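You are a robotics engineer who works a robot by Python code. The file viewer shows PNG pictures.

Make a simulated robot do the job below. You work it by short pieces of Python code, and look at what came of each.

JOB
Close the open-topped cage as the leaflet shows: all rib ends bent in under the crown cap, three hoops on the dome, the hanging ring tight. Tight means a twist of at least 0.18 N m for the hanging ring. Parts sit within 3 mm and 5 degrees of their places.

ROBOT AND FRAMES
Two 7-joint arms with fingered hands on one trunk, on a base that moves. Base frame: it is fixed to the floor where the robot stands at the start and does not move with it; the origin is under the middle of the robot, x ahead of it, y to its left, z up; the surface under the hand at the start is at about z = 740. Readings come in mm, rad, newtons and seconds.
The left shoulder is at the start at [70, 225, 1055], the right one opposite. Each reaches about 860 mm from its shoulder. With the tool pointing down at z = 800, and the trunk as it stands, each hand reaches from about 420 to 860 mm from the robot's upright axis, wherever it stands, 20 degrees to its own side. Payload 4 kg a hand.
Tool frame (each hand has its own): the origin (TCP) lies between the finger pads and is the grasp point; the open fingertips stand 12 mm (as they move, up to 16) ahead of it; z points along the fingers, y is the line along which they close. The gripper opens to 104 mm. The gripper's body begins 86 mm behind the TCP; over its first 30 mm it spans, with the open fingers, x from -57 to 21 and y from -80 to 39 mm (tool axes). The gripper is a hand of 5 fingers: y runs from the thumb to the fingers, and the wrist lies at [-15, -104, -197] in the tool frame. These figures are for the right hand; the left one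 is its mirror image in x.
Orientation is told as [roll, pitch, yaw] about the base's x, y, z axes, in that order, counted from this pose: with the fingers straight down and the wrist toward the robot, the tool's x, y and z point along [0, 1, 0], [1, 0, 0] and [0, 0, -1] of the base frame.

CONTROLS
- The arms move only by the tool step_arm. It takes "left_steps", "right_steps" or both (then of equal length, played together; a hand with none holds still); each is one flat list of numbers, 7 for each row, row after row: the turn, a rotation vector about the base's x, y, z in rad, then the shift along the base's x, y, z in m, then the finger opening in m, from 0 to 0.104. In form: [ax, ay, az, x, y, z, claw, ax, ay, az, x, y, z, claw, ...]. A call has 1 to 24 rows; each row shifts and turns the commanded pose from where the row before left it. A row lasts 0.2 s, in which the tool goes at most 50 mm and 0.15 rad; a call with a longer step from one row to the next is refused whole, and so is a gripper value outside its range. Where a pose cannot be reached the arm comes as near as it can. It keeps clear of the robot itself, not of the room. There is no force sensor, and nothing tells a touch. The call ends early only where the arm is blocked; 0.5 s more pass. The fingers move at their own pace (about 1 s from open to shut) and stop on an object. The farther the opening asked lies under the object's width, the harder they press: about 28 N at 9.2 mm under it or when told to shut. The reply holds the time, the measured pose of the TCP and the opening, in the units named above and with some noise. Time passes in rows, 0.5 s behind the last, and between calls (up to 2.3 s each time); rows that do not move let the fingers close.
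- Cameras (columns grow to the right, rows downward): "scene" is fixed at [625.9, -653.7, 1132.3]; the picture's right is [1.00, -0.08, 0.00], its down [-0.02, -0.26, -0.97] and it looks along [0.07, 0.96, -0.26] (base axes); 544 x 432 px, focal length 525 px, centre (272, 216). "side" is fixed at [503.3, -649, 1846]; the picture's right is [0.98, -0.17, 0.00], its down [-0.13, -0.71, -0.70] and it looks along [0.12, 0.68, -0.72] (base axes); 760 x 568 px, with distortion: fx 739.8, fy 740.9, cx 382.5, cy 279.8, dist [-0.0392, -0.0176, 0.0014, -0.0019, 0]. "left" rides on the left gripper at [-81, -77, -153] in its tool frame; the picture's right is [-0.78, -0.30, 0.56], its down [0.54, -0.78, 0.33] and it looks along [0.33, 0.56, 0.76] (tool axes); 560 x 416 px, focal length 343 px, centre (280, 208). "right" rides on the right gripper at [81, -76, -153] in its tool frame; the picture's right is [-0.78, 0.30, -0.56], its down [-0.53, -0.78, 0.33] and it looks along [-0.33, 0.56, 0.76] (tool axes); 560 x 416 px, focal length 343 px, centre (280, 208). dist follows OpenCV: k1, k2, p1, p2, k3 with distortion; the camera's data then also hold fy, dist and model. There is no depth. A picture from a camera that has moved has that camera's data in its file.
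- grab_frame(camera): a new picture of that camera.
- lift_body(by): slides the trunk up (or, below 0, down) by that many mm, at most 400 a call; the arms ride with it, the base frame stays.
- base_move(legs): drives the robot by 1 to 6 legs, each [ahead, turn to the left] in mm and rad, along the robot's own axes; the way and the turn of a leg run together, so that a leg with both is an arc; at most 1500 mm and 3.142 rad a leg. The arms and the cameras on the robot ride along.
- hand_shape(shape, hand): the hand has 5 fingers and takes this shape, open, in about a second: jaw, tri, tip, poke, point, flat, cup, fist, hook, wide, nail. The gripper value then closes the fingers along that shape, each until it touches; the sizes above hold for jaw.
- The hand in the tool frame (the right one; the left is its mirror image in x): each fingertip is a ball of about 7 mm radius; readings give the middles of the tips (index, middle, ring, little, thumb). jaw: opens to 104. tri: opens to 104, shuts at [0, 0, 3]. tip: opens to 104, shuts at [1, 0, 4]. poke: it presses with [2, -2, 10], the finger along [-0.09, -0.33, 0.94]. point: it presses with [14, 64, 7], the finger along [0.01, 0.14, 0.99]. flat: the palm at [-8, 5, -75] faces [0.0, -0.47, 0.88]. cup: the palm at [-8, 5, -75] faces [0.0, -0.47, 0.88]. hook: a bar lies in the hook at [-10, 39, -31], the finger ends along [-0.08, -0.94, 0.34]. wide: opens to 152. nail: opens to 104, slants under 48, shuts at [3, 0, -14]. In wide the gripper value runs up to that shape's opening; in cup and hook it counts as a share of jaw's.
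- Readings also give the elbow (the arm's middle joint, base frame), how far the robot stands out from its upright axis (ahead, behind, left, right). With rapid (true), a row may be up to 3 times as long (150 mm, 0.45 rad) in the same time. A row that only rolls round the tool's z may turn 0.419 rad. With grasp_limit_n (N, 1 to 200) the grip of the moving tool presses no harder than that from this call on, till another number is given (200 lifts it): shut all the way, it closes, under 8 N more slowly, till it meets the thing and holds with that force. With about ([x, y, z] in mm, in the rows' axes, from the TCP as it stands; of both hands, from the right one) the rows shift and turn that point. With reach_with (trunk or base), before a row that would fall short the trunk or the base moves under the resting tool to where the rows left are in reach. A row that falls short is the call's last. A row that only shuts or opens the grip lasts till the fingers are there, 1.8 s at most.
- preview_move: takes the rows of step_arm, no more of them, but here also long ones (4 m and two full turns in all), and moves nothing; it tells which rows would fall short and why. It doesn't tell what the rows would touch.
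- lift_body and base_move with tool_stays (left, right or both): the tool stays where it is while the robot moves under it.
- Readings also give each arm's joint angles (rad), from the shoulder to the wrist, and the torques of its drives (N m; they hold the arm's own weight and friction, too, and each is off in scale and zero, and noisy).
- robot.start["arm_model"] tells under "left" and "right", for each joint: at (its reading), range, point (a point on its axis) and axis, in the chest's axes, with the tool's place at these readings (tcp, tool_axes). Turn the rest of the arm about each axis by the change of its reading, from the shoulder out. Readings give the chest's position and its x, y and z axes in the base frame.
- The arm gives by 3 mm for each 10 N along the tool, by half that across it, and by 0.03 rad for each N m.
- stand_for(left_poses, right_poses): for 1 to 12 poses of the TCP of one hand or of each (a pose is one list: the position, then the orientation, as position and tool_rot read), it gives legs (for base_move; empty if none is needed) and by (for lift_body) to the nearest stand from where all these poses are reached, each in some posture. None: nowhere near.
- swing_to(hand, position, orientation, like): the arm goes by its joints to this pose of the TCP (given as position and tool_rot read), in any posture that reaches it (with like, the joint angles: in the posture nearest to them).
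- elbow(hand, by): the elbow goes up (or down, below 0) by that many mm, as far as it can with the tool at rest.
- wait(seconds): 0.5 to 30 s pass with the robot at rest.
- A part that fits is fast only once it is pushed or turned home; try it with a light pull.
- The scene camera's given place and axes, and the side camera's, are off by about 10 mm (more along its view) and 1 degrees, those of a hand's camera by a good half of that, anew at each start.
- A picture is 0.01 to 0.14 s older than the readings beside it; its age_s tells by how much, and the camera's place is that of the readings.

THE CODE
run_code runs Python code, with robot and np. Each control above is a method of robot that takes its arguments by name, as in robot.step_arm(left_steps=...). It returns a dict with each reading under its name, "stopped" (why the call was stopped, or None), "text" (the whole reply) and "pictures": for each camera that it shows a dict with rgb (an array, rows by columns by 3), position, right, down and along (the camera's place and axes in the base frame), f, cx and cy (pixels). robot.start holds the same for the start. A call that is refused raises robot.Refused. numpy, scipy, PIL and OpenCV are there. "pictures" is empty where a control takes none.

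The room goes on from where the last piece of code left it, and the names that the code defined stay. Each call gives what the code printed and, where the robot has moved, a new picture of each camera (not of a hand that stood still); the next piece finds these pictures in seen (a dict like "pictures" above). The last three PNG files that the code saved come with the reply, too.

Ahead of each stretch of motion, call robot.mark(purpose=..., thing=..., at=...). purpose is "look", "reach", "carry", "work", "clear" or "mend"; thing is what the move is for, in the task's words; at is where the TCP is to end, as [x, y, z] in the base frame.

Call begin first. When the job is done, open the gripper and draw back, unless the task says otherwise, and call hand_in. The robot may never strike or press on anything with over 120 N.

Request:
begin()

```text
The code runs in /workdir/runs/start0.
time: 0.0
left_position: [357.0, 495.0, 1072.7]
left_tool_rot: [0.0, 0.0, -0.001]
left_grip_width: 103.9
left_shape: jaw
left_fingertips: [[-6.1, 58.3, 3.4], [11.0, 58.8, 5.0], [28.0, 59.7, 0.4], [42.6, 56.8, -19.2], [-0.2, -58.5, 2.4]]
left_joint angles: [0.031, 1.393, 0.935, 1.916, 1.538, -1.913, 0.213]
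left_joint torques: [6.2, 12.32, 4.78, -0.35, -0.07, 1.04, 0.04]
left_elbow: [83.9, 552.8, 1012.7]
right_position: [509.4, 17.7, 1053.2]
right_tool_rot: [0.002, -0.001, 0.001]
right_grip_width: 103.7
right_shape: jaw
right_fingertips: [[6.1, 58.1, 3.0], [-10.7, 59.5, 3.6], [-28.4, 58.8, 0.2], [-43.1, 57.1, -18.9], [0.4, -59.2, 1.7]]
right_joint angles: [1.82, 0.251, -1.241, 1.719, -1.929, 1.834, -1.785]
right_joint torques: [14.45, 2.07, 8.78, -1.63, -0.63, -0.27, 0.19]
right_elbow: [382.2, -288.3, 1142.4]
trunk travel left (down, up): [-550.0, 390.0]
robot x, y, heading: [1.1, -0.5, -0.003]
stands out: [585.0, 270.0, 614.0, 353.0]
chest position: [0.5, 0.5, 1055.1]
chest axes: [[1.0, 0.0, -0.0001], [0.0, 1.0, -0.0002], [0.0001, 0.0002, 1.0]]
at 0 s; pictures: scene, right, left, side
```

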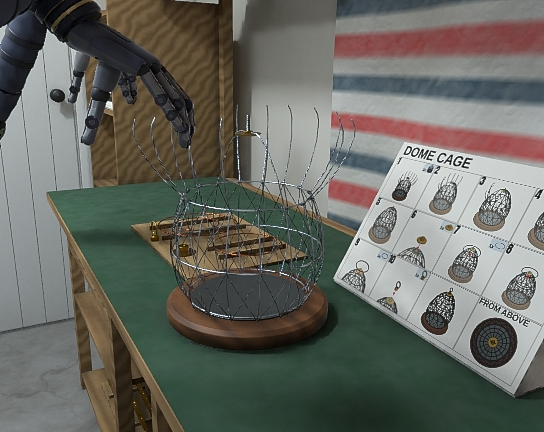

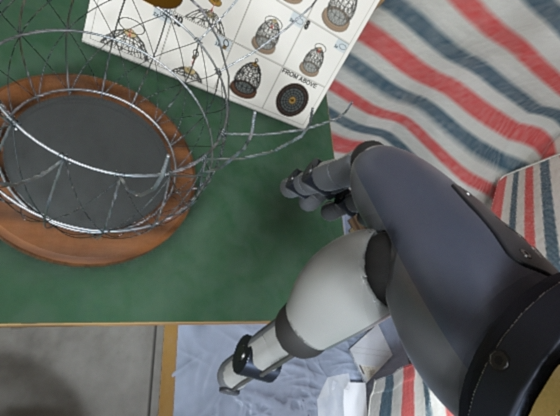

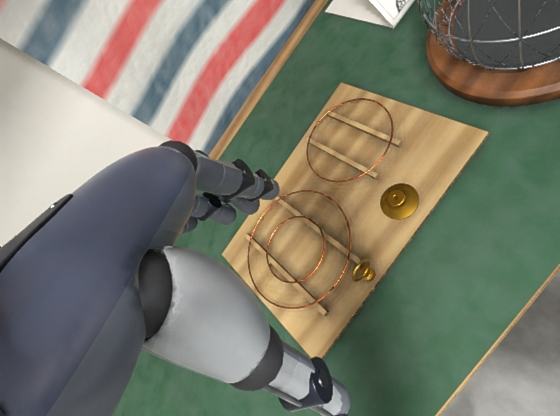

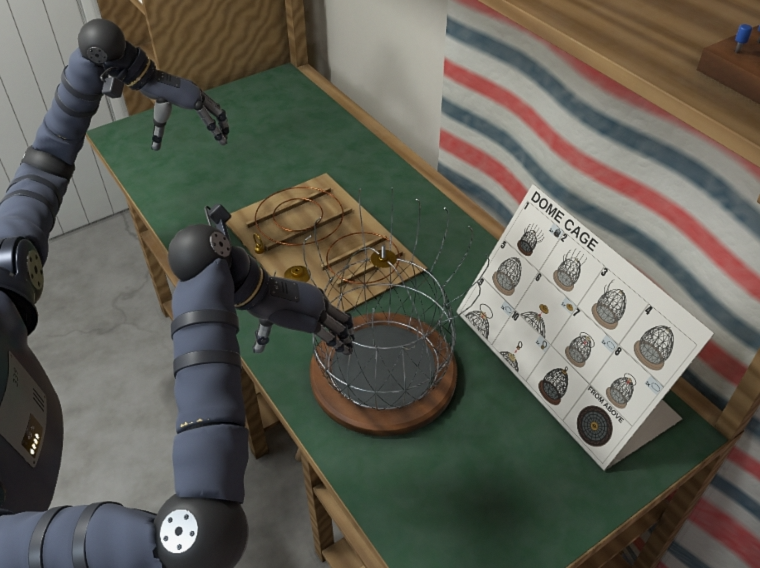

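```python
from PIL import Image
import cv2
print(robot.start.keys())
P=robot.start['pictures']
for k,v in P.items():
    print(k,{a:(b if a!='rgb' else b.shape) for a,b in v.items()})
def crop(img,box,s,name):
    im=Image.fromarray(img).crop(box)
    im=im.resize((int(im.width*s),int(im.height*s)),Image.LANCZOS)
    im.save(name)
crop(P['scene']['rgb'],(330,130,544,400),4.5,'a.png')
crop(P['side']['rgb'],(450,175,720,475),4,'b.png')
crop(P['scene']['rgb'],(120,90,370,360),4.5,'c.png')
print(robot.start['arm_model'])
print(robot.start['text'])
```

```text
dict_keys(['stopped', 'text', 'time', 'left_position', 'left_tool_rot', 'left_grip_width', 'left_shape', 'left_fingertips', 'left_joint angles', 'left_joint torques', 'left_elbow', 'right_position', 'right_tool_rot', 'right_grip_width', 'right_shape', 'right_fingertips', 'right_joint angles', 'right_joint torques', 'right_elbow', 'trunk travel left (down, up)', 'robot x, y, heading', 'stands out', 'chest position', 'chest axes', 'pictures', 'arm_model'])
scene {'position': array([ 625.9, -653.7, 1132.3]), 'right': array([ 0.9971, -0.076 ,  0.    ]), 'down': array([-0.0199, -0.2604, -0.9653]), 'along': array([ 0.0734,  0.9625, -0.2612]), 'f': 525.0, 'cx': 272.0, 'cy': 216.0, 'age_s': 0.104, 'rgb': (432, 544, 3)}
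right {'position': array([ 432.6,   98.1, 1205.4]), 'right': array([ 0.2964, -0.7752,  0.5578]), 'down': array([-0.7767, -0.5355, -0.3316]), 'along': array([ 0.5558, -0.3349, -0.7608]), 'f': 343.0, 'cx': 280.0, 'cy': 208.0, 'age_s': 0.042, 'rgb': (416, 560, 3)}
left {'position': array([ 279.7,  414. , 1224.5]), 'right': array([-0.2967, -0.7764, -0.5561]), 'down': array([-0.776 ,  0.5354, -0.3335]), 'along': array([ 0.5567,  0.3326, -0.7612]), 'f': 343.0, 'cx': 280.0, 'cy': 208.0, 'age_s': 0.049, 'rgb': (416, 560, 3)}
side {'position': array([ 503.3, -649. , 1846. ]), 'right': array([ 0.9847, -0.1741,  0.    ]), 'down': array([-0.1251, -0.7076, -0.6955]), 'along': array([ 0.1211,  0.6849, -0.7185]), 'f': 739.8, 'cx': 382.5, 'cy': 279.8, 'fy': 740.9, 'dist': array([-0.0392, -0.0176,  0.0014, -0.0019,  0.    ]), 'model': 'radial', 'age_s': 0.094, 'rgb': (568, 760, 3)}
{'left': {'at': [0.03089, 1.39365, 0.93532, 1.91567, 1.53729, -1.91271, 0.2131], 'range': [[-1.15192, 2.96706], [-0.40143, 2.56563], [-2.56563, 2.56563], [0.03491, 2.51327], [-2.86234, 2.86234], [-2.00713, 2.00713], [-3.00197, 3.00197]], 'point': [[69.8, 154.8, 0.1], [69.8, 224.8, 0.1], [70.4, 322.2, -17.3], [83.0, 552.5, -41.7], [139.9, 552.2, 42.0], [252.3, 510.1, 215.3], [285.4, 510.1, 171.4]], 'axis': [[0.0, -1.0, -0.0002], [0.9995, 0.0, 0.031], [-0.0055, -0.9844, 0.1759], [0.8226, -0.1045, -0.559], [-0.5333, 0.1995, -0.8221], [-0.1697, -0.9773, -0.127], [-0.6019, 0.0007, 0.7986]], 'slides': [False, False, False, False, False, False, False], 'tcp': [356.8, 495.0, 18.0], 'tool_axes': [[0.0008, 1.0, -0.0003], [1.0, -0.0008, 0.0001], [0.0001, -0.0003, -1.0]]}, 'right': {'at': [1.8209, 0.25063, -1.2411, 1.71845, -1.92929, 1.83504, -1.786], 'range': [[-1.15192, 2.96706], [-0.40143, 2.56563], [-2.56563, 2.56563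], [0.03491, 2.51327], [-2.86234, 2.86234], [-2.00713, 2.00713], [-3.00197, 3.00197]], 'point': [[69.8, -155.2, 0.0], [69.8, -225.2, 0.0], [162.8, -249.8, 23.8], [382.5, -288.8, 86.6], [402.3, -197.4, 125.4], [403.8, 1.4, 195.6], [436.9, 1.4, 151.6]], 'axis': [[0.0, -1.0, -0.0002], [0.2476, 0.0002, -0.9689], [0.9386, -0.2481, 0.2398], [-0.3121, -0.3139, 0.8967], [0.0074, 0.943, 0.3327], [-0.7802, 0.2136, -0.588], [0.6019, 0.0, -0.7986]], 'slides': [False, False, False, False, False, False, False], 'tcp': [508.3, 16.4, -1.7], 'tool_axes': [[0.0, 1.0, 0.0001], [1.0, 0.0, 0.0001], [0.0001, 0.0001, -1.0]]}}
time: 0.0
left_position: [357.0, 495.0, 1072.7]
left_tool_rot: [0.0, 0.0, -0.001]
left_grip_width: 103.9
left_shape: jaw
left_fingertips: [[-6.1, 58.3, 3.4], [11.0, 58.8, 5.0], [28.0, 59.7, 0.4], [42.6, 56.8, -19.2], [-0.2, -58.5, 2.4]]
left_joint angles: [0.031, 1.393, 0.935, 1.916, 1.538, -1.913, 0.213]
left_joint torques: [6.2, 12.32, 4.78, -0.35, -0.07, 1.04, 0.04]
left_elbow: [83.9, 552.8, 1012.7]
right_position: [509.4, 17.7, 1053.2]
right_tool_rot: [0.002, -0.001, 0.001]
right_grip_width: 103.7
right_shape: jaw
right_fingertips: [[6.1, 58.1, 3.0], [-10.7, 59.5, 3.6], [-28.4, 58.8, 0.2], [-43.1, 57.1, -18.9], [0.4, -59.2, 1.7]]
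right_joint angles: [1.82, 0.251, -1.241, 1.719, -1.929, 1.834, -1.785]
right_joint torques: [14.45, 2.07, 8.78, -1.63, -0.63, -0.27, 0.19]
right_elbow: [382.2, -288.3, 1142.4]
trunk travel left (down, up): [-550.0, 390.0]
robot x, y, heading: [1.1, -0.5, -0.003]
stands out: [585.0, 270.0, 614.0, 353.0]
chest position: [0.5, 0.5, 1055.1]
chest axes: [[1.0, 0.0, -0.0001], [0.0, 1.0, -0.0002], [0.0001, 0.0002, 1.0]]
at 0 s; pictures: a.png, b.png, c.png
```

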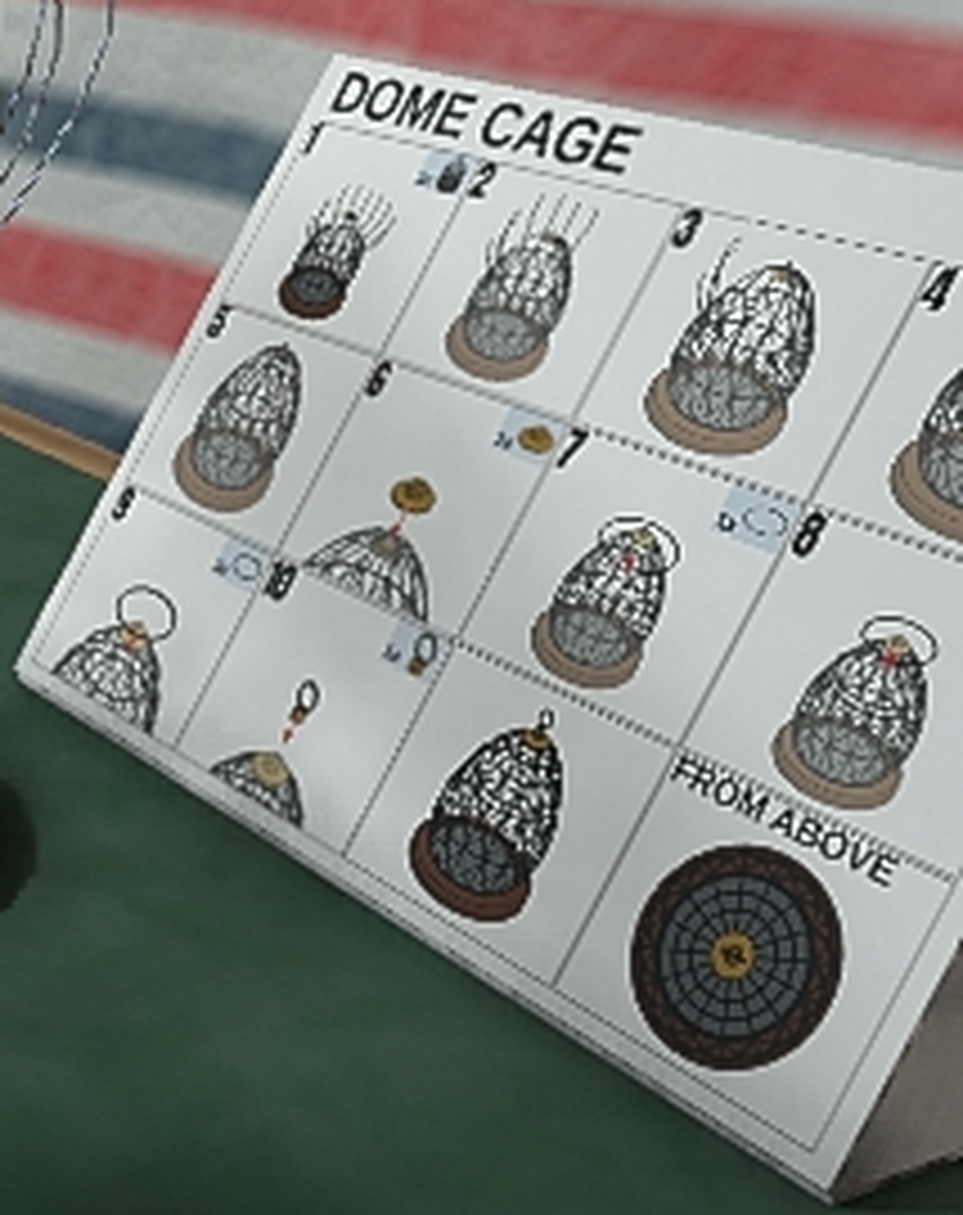

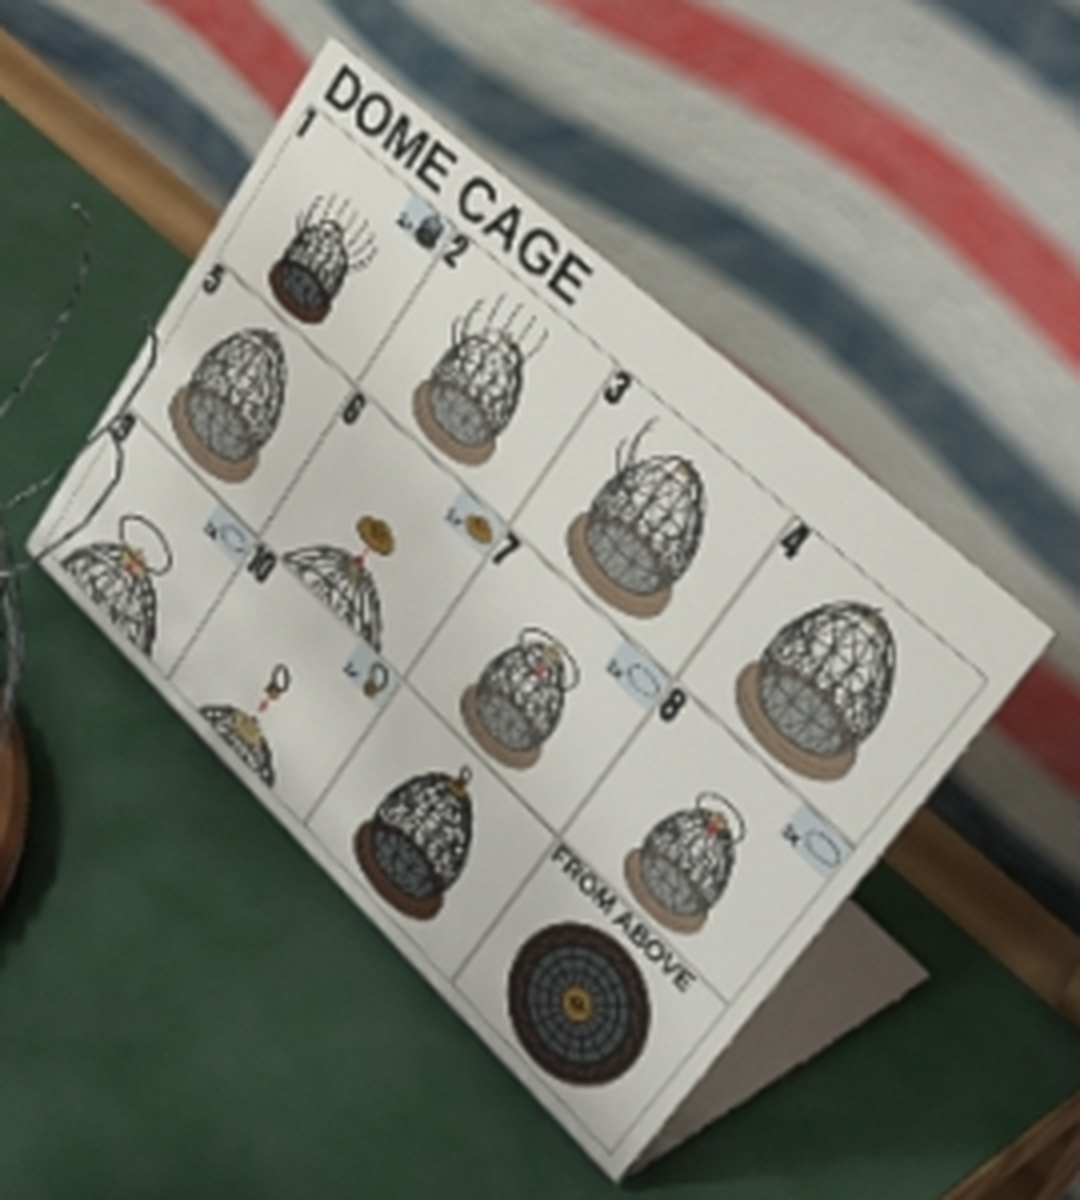

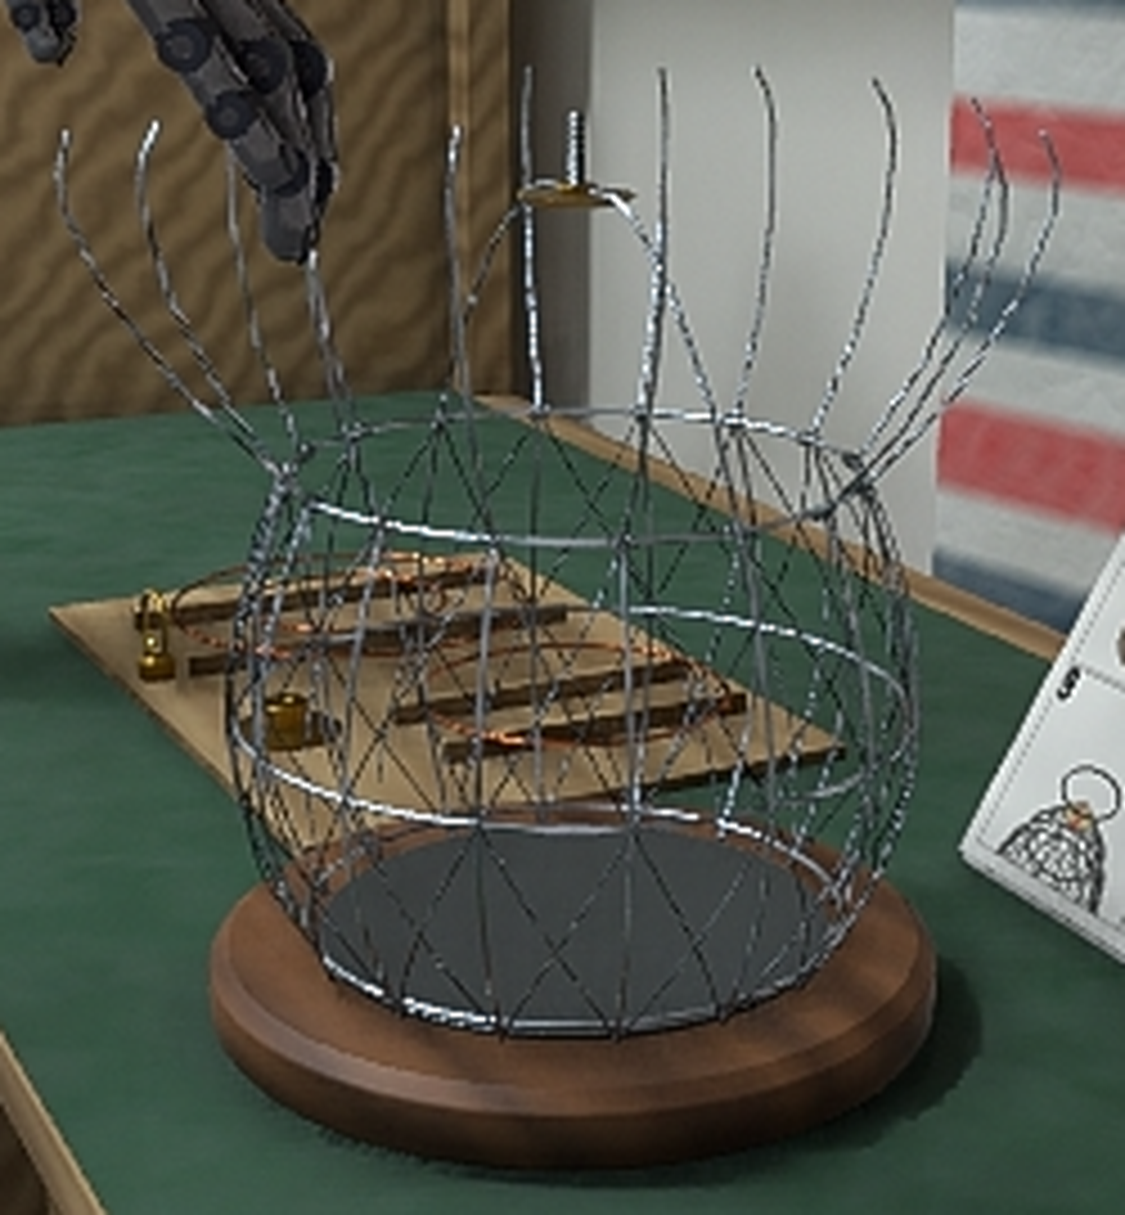

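```python
def avg(cam,n=8):
    fr=[robot.grab_frame(camera=cam)['pictures'][cam] for i in range(n)]
    d=dict(fr[-1]); d['rgb']=np.mean([f['rgb'].astype(float) for f in fr],0).round().astype(np.uint8)
    return d
A0={c:avg(c,6) for c in ['scene','side','left','right']}
crop(A0['side']['rgb'],(290,175,500,445),4.5,'a.png')
crop(A0['left']['rgb'],(210,70,500,370),4,'b.png')
crop(A0['right']['rgb'],(0,0,380,280),3.5,'c.png')
print(robot.grab_frame(camera='left')['text'])
```

```text
taken
at 0 s; pictures: a.png, b.png, c.png
```

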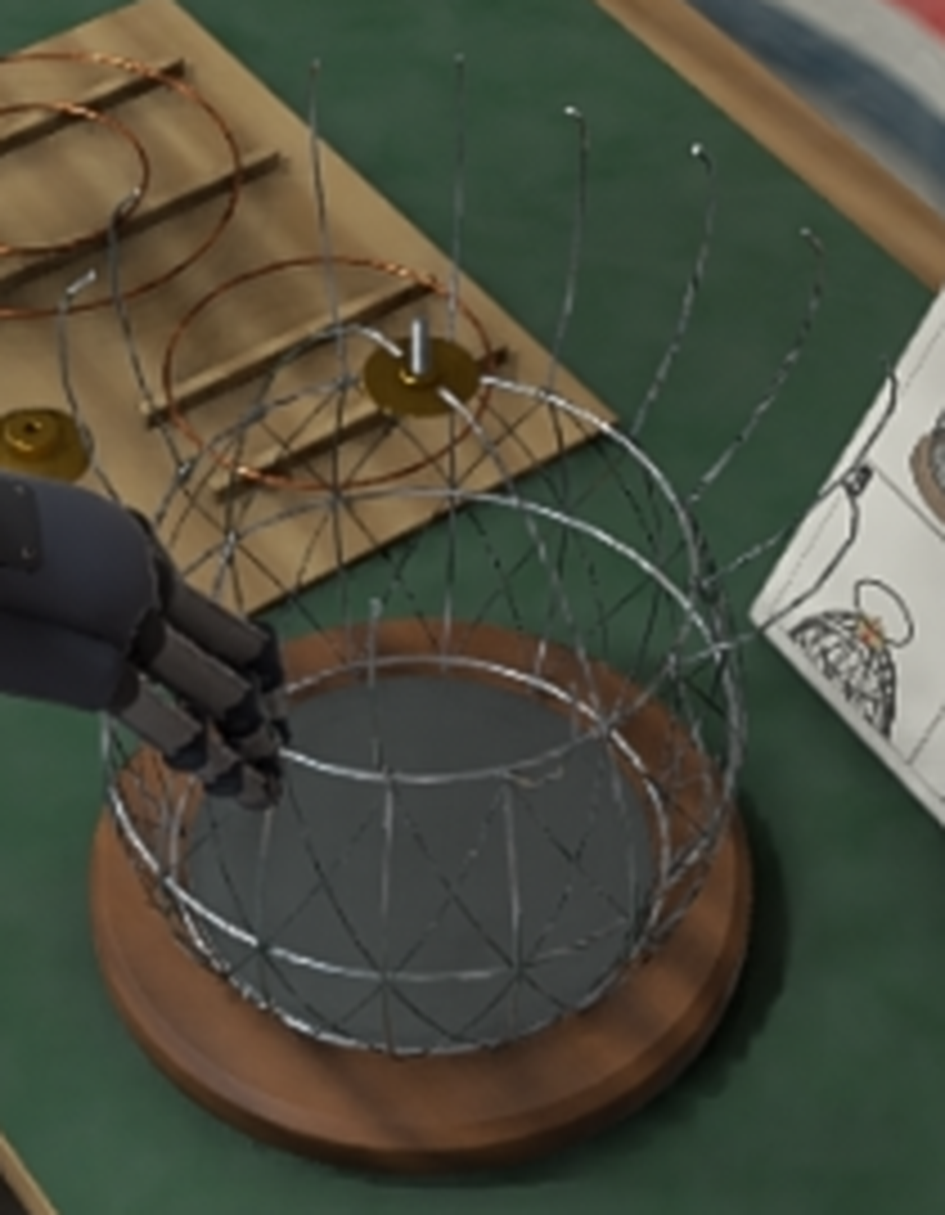

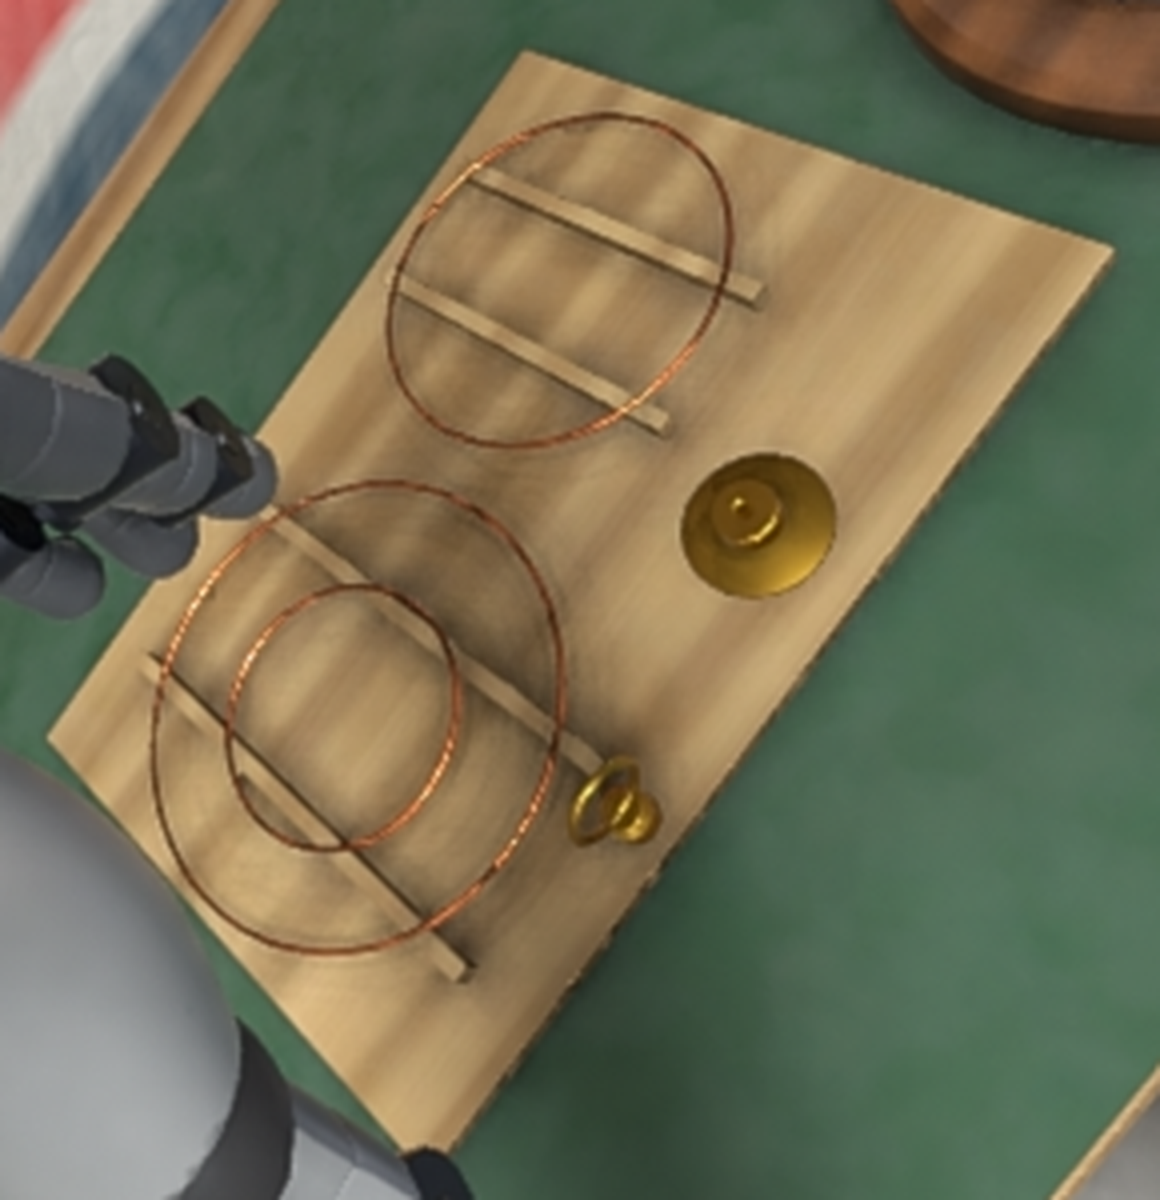

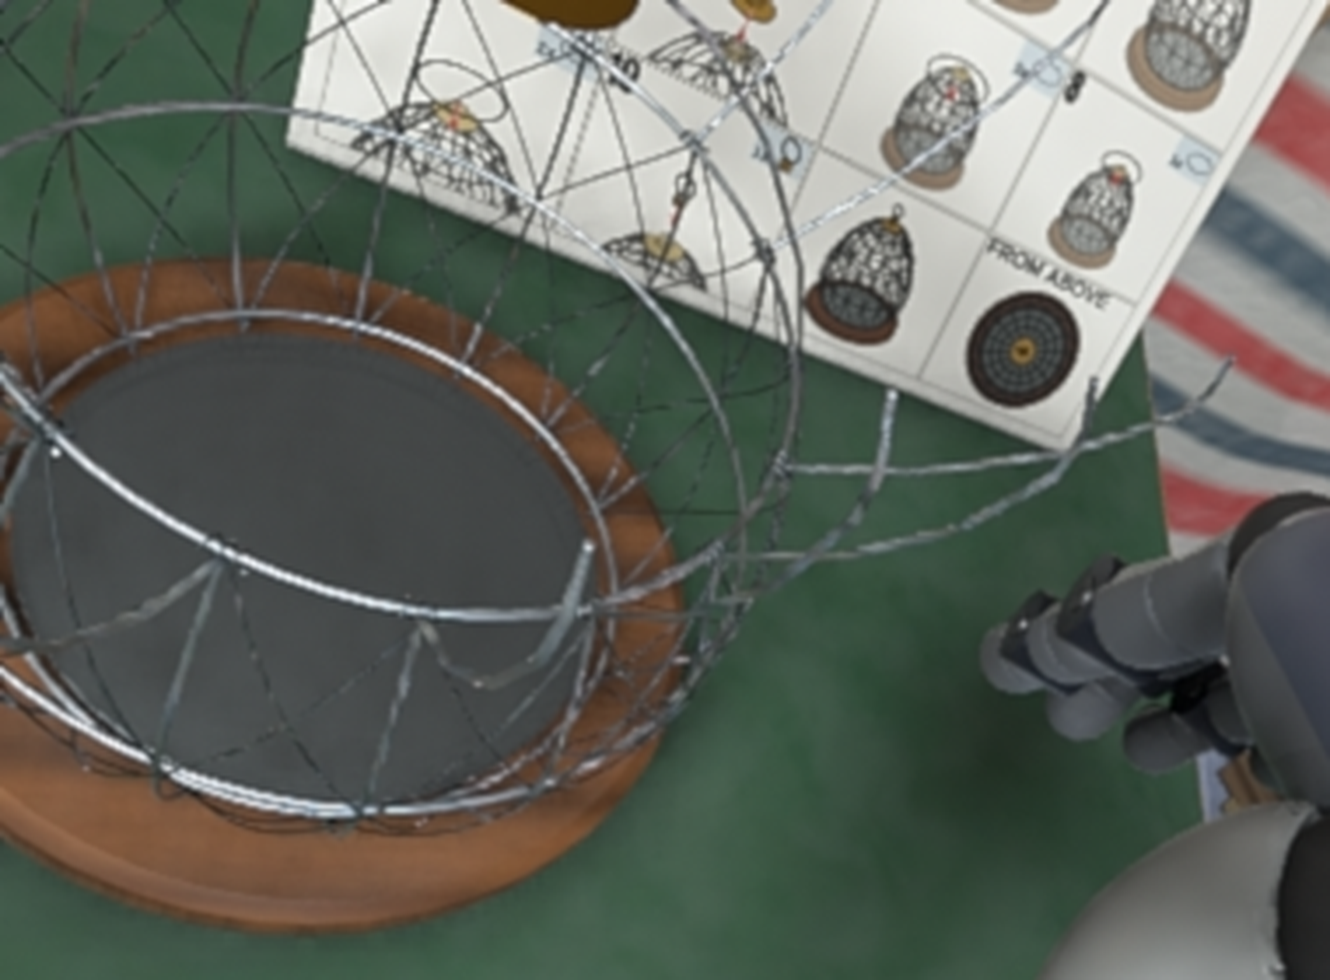

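```python
from scipy.optimize import least_squares
from scipy.spatial.transform import Rotation as Rot
from PIL import ImageDraw
def proj(c,X):
    X=np.atleast_2d(np.asarray(X,float))-c['position']
    x=X@c['right'];y=X@c['down'];z=X@c['along']
    x=x/z;y=y/z
    if 'dist' in c and c['dist'] is not None:
        k1,k2,p1,p2,k3=c['dist'];r2=x*x+y*y
        rad=1+k1*r2+k2*r2*r2+k3*r2**3
        x,y=x*rad+2*p1*x*y+p2*(r2+2*x*x), y*rad+p1*(r2+2*y*y)+2*p2*x*y
    return np.stack([c['cx']+c['f']*x,c['cy']+c.get('fy',c['f'])*y],1)
def ray(c,uv):
    x=(uv[0]-c['cx'])/c['f'];y=(uv[1]-c['cy'])/c.get('fy',c['f'])
    if 'dist' in c and c['dist'] is not None:
        k1,k2,p1,p2,k3=c['dist'];x0,y0=x,y
        for i in range(10):
            r2=x*x+y*y;rad=1+k1*r2+k2*r2*r2+k3*r2**3
            x,y=(x0-2*p1*x*y-p2*(r2+2*x*x))/rad,(y0-p1*(r2+2*y*y)-2*p2*x*y)/rad
    d=x*c['right']+y*c['down']+c['along']
    return d/np.linalg.norm(d)
def onz(c,uv,z):
    d=ray(c,uv);return c['position']+d*(z-c['position'][2])/d[2]
def tri(obs):
    A=np.zeros((3,3));b=np.zeros(3)
    for c,uv in obs:
        d=ray(c,uv);M=np.eye(3)-np.outer(d,d);A+=M;b+=M@c['position']
    X=np.linalg.solve(A,b)
    return X,[np.round(proj(c,X)[0]-uv,1) for c,uv in obs]
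np.set_printoptions(precision=2,suppress=True,linewidth=160)
S,D,L,R=A0['scene'],A0['side'],A0['left'],A0['right']
print('stud top',tri([(S,(247.8,114.9)),(D,(383.1,246.1))]))
print('disc',tri([(S,(248.2,133.3)),(D,(383.8,259))]))
def gcrop(img,box,s,name=None,step=10,pts=None,curves=None,gain=1.0):
    im=Image.fromarray(np.clip(img.astype(float)*gain,0,255).astype(np.uint8)).crop(box)
    im=im.resize((int(im.width*s),int(im.height*s)),Image.BICUBIC)
    d=ImageDraw.Draw(im)
    if step:
        for x in range((box[0]//step+1)*step,box[2],step):
            d.line([((x-box[0])*s,0),((x-box[0])*s,6)],fill=(255,255,0)); d.text(((x-box[0])*s-8,8),str(x),fill=(255,255,0))
        for y in range((box[1]//step+1)*step,box[3],step):
            d.line([(0,(y-box[1])*s),(6,(y-box[1])*s)],fill=(255,255,0)); d.text((8,(y-box[1])*s-5),str(y),fill=(255,255,0))
    if pts is not None:
        for i,p in enumerate(pts):
            x,y=(p[0]-box[0])*s,(p[1]-box[1])*s
            d.ellipse([x-3,y-3,x+3,y+3],outline=(255,0,255)); d.text((x+5,y-5),str(i),fill=(255,0,255))
    if curves is not None:
        for cv in curves:
            for p in cv:
                x,y=(p[0]-box[0])*s,(p[1]-box[1])*s
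                d.ellipse([x-1,y-1,x+1,y+1],fill=(255,0,0))
    if name: im.save(name)
    return im
gcrop(S['rgb'],(120,90,370,230),6,'a.png',gain=1.3)
gcrop(D['rgb'],(290,175,500,370),6,'b.png',gain=1.4)
gcrop(D['rgb'],(215,165,435,320),6,'c.png',gain=1.3)
```

```text
stud top (array([ 649.06,  159.49, 1071.72]), [array([-1.2,  0.2]), array([ 1.2, -0.3])])
disc (array([ 649.77,  159.62, 1043.91]), [array([-0.9,  0.2]), array([ 0.9, -0.3])])
at 0 s; pictures: a.png, b.png, c.png
```

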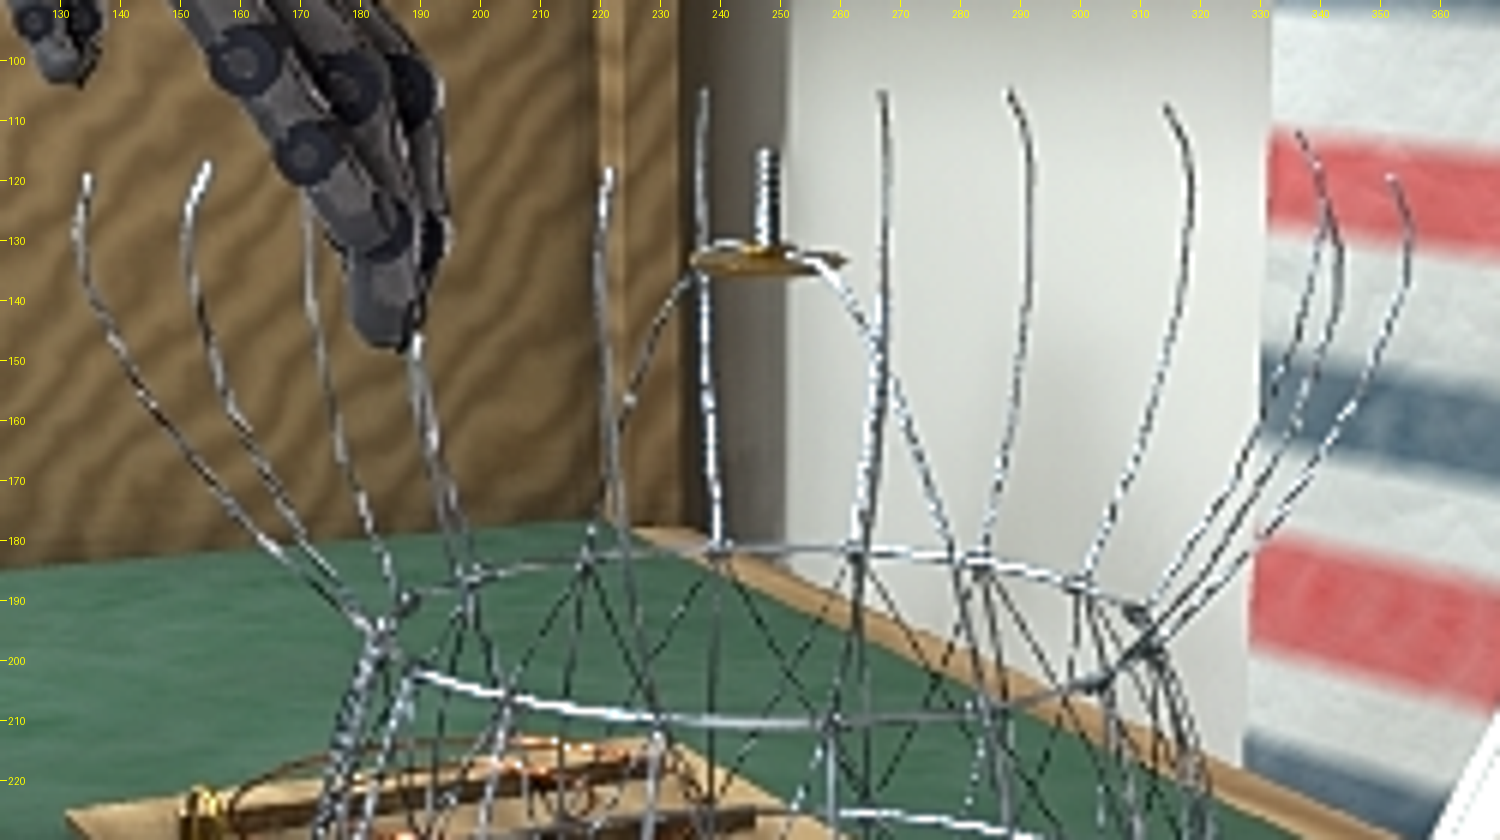

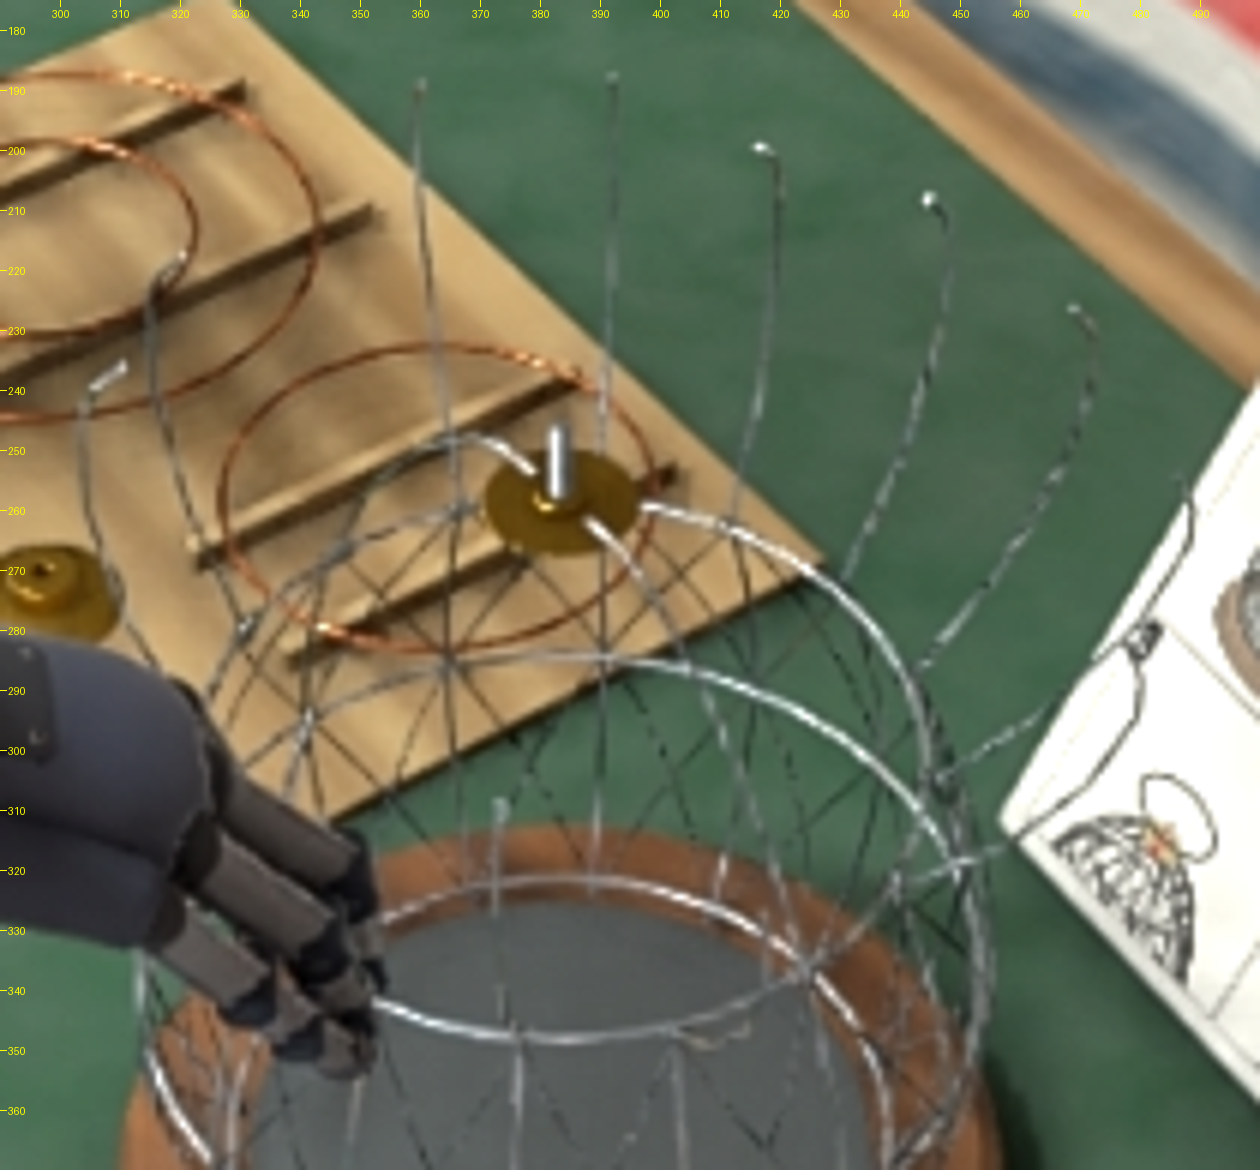

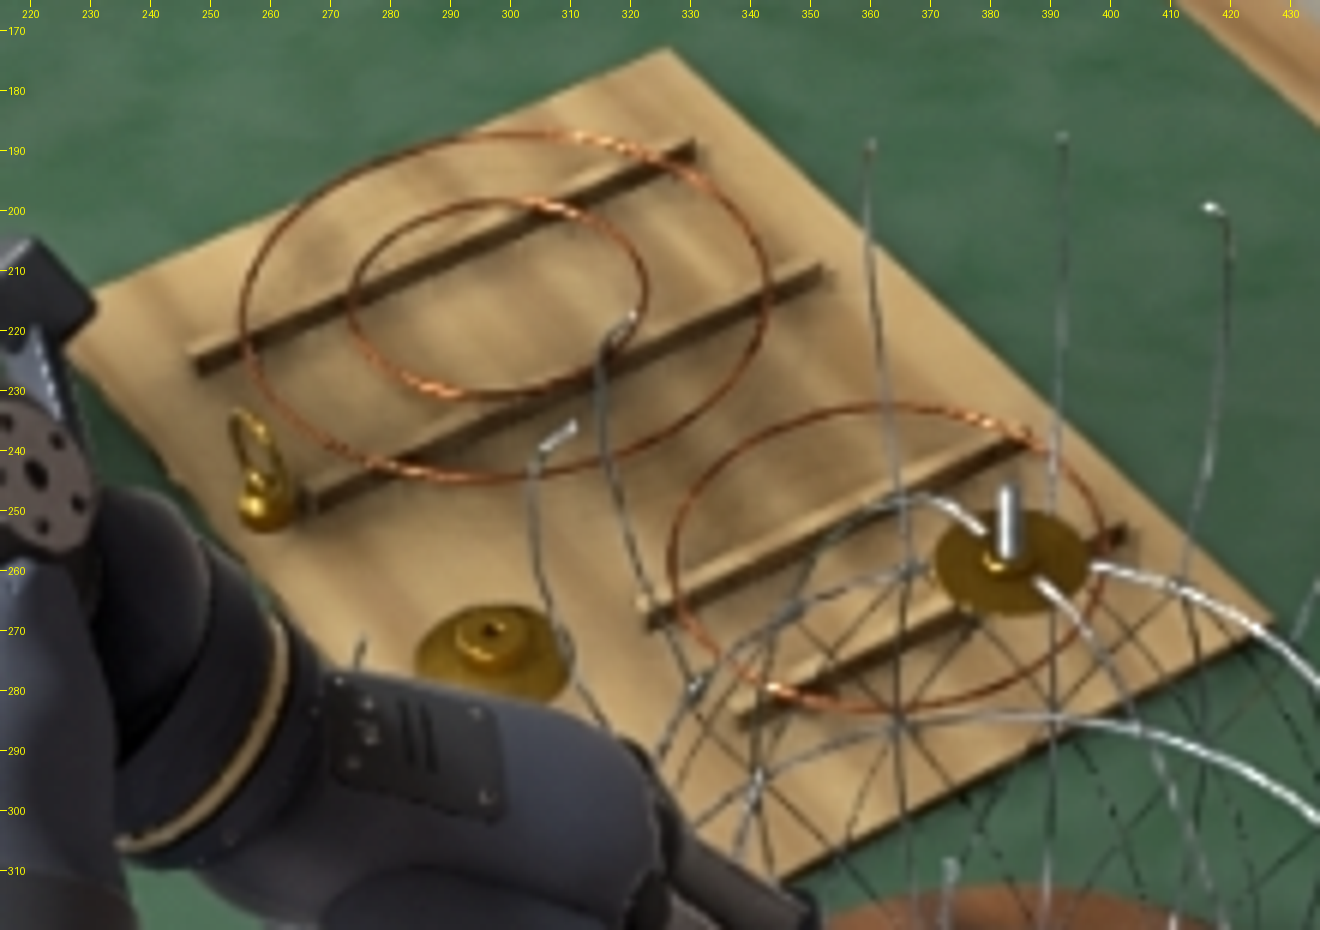

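```python
r=robot.grab_frame(camera='right'); print(r.keys()); 
for i in range(3):
    p=robot.grab_frame(camera='right')['pictures']['right']; print(p['position'],p['right'],p['along'])
gcrop(S['rgb'],(120,190,370,360),6,'a.png',gain=1.4)
gcrop(D['rgb'],(290,280,500,445),6,'b.png',gain=1.5)
gcrop(L['rgb'],(310,0,560,150),6,'c.png',gain=1.3)
```

```text
dict_keys(['stopped', 'text', 'taken', 'pictures'])
[ 432.6   98.1 1205.4] [ 0.3  -0.78  0.56] [ 0.56 -0.33 -0.76]
[ 432.6   98.1 1205.4] [ 0.3  -0.78  0.56] [ 0.56 -0.33 -0.76]
[ 432.6   98.1 1205.4] [ 0.3  -0.78  0.56] [ 0.56 -0.33 -0.76]
at 0 s; pictures: a.png, b.png, c.png
```

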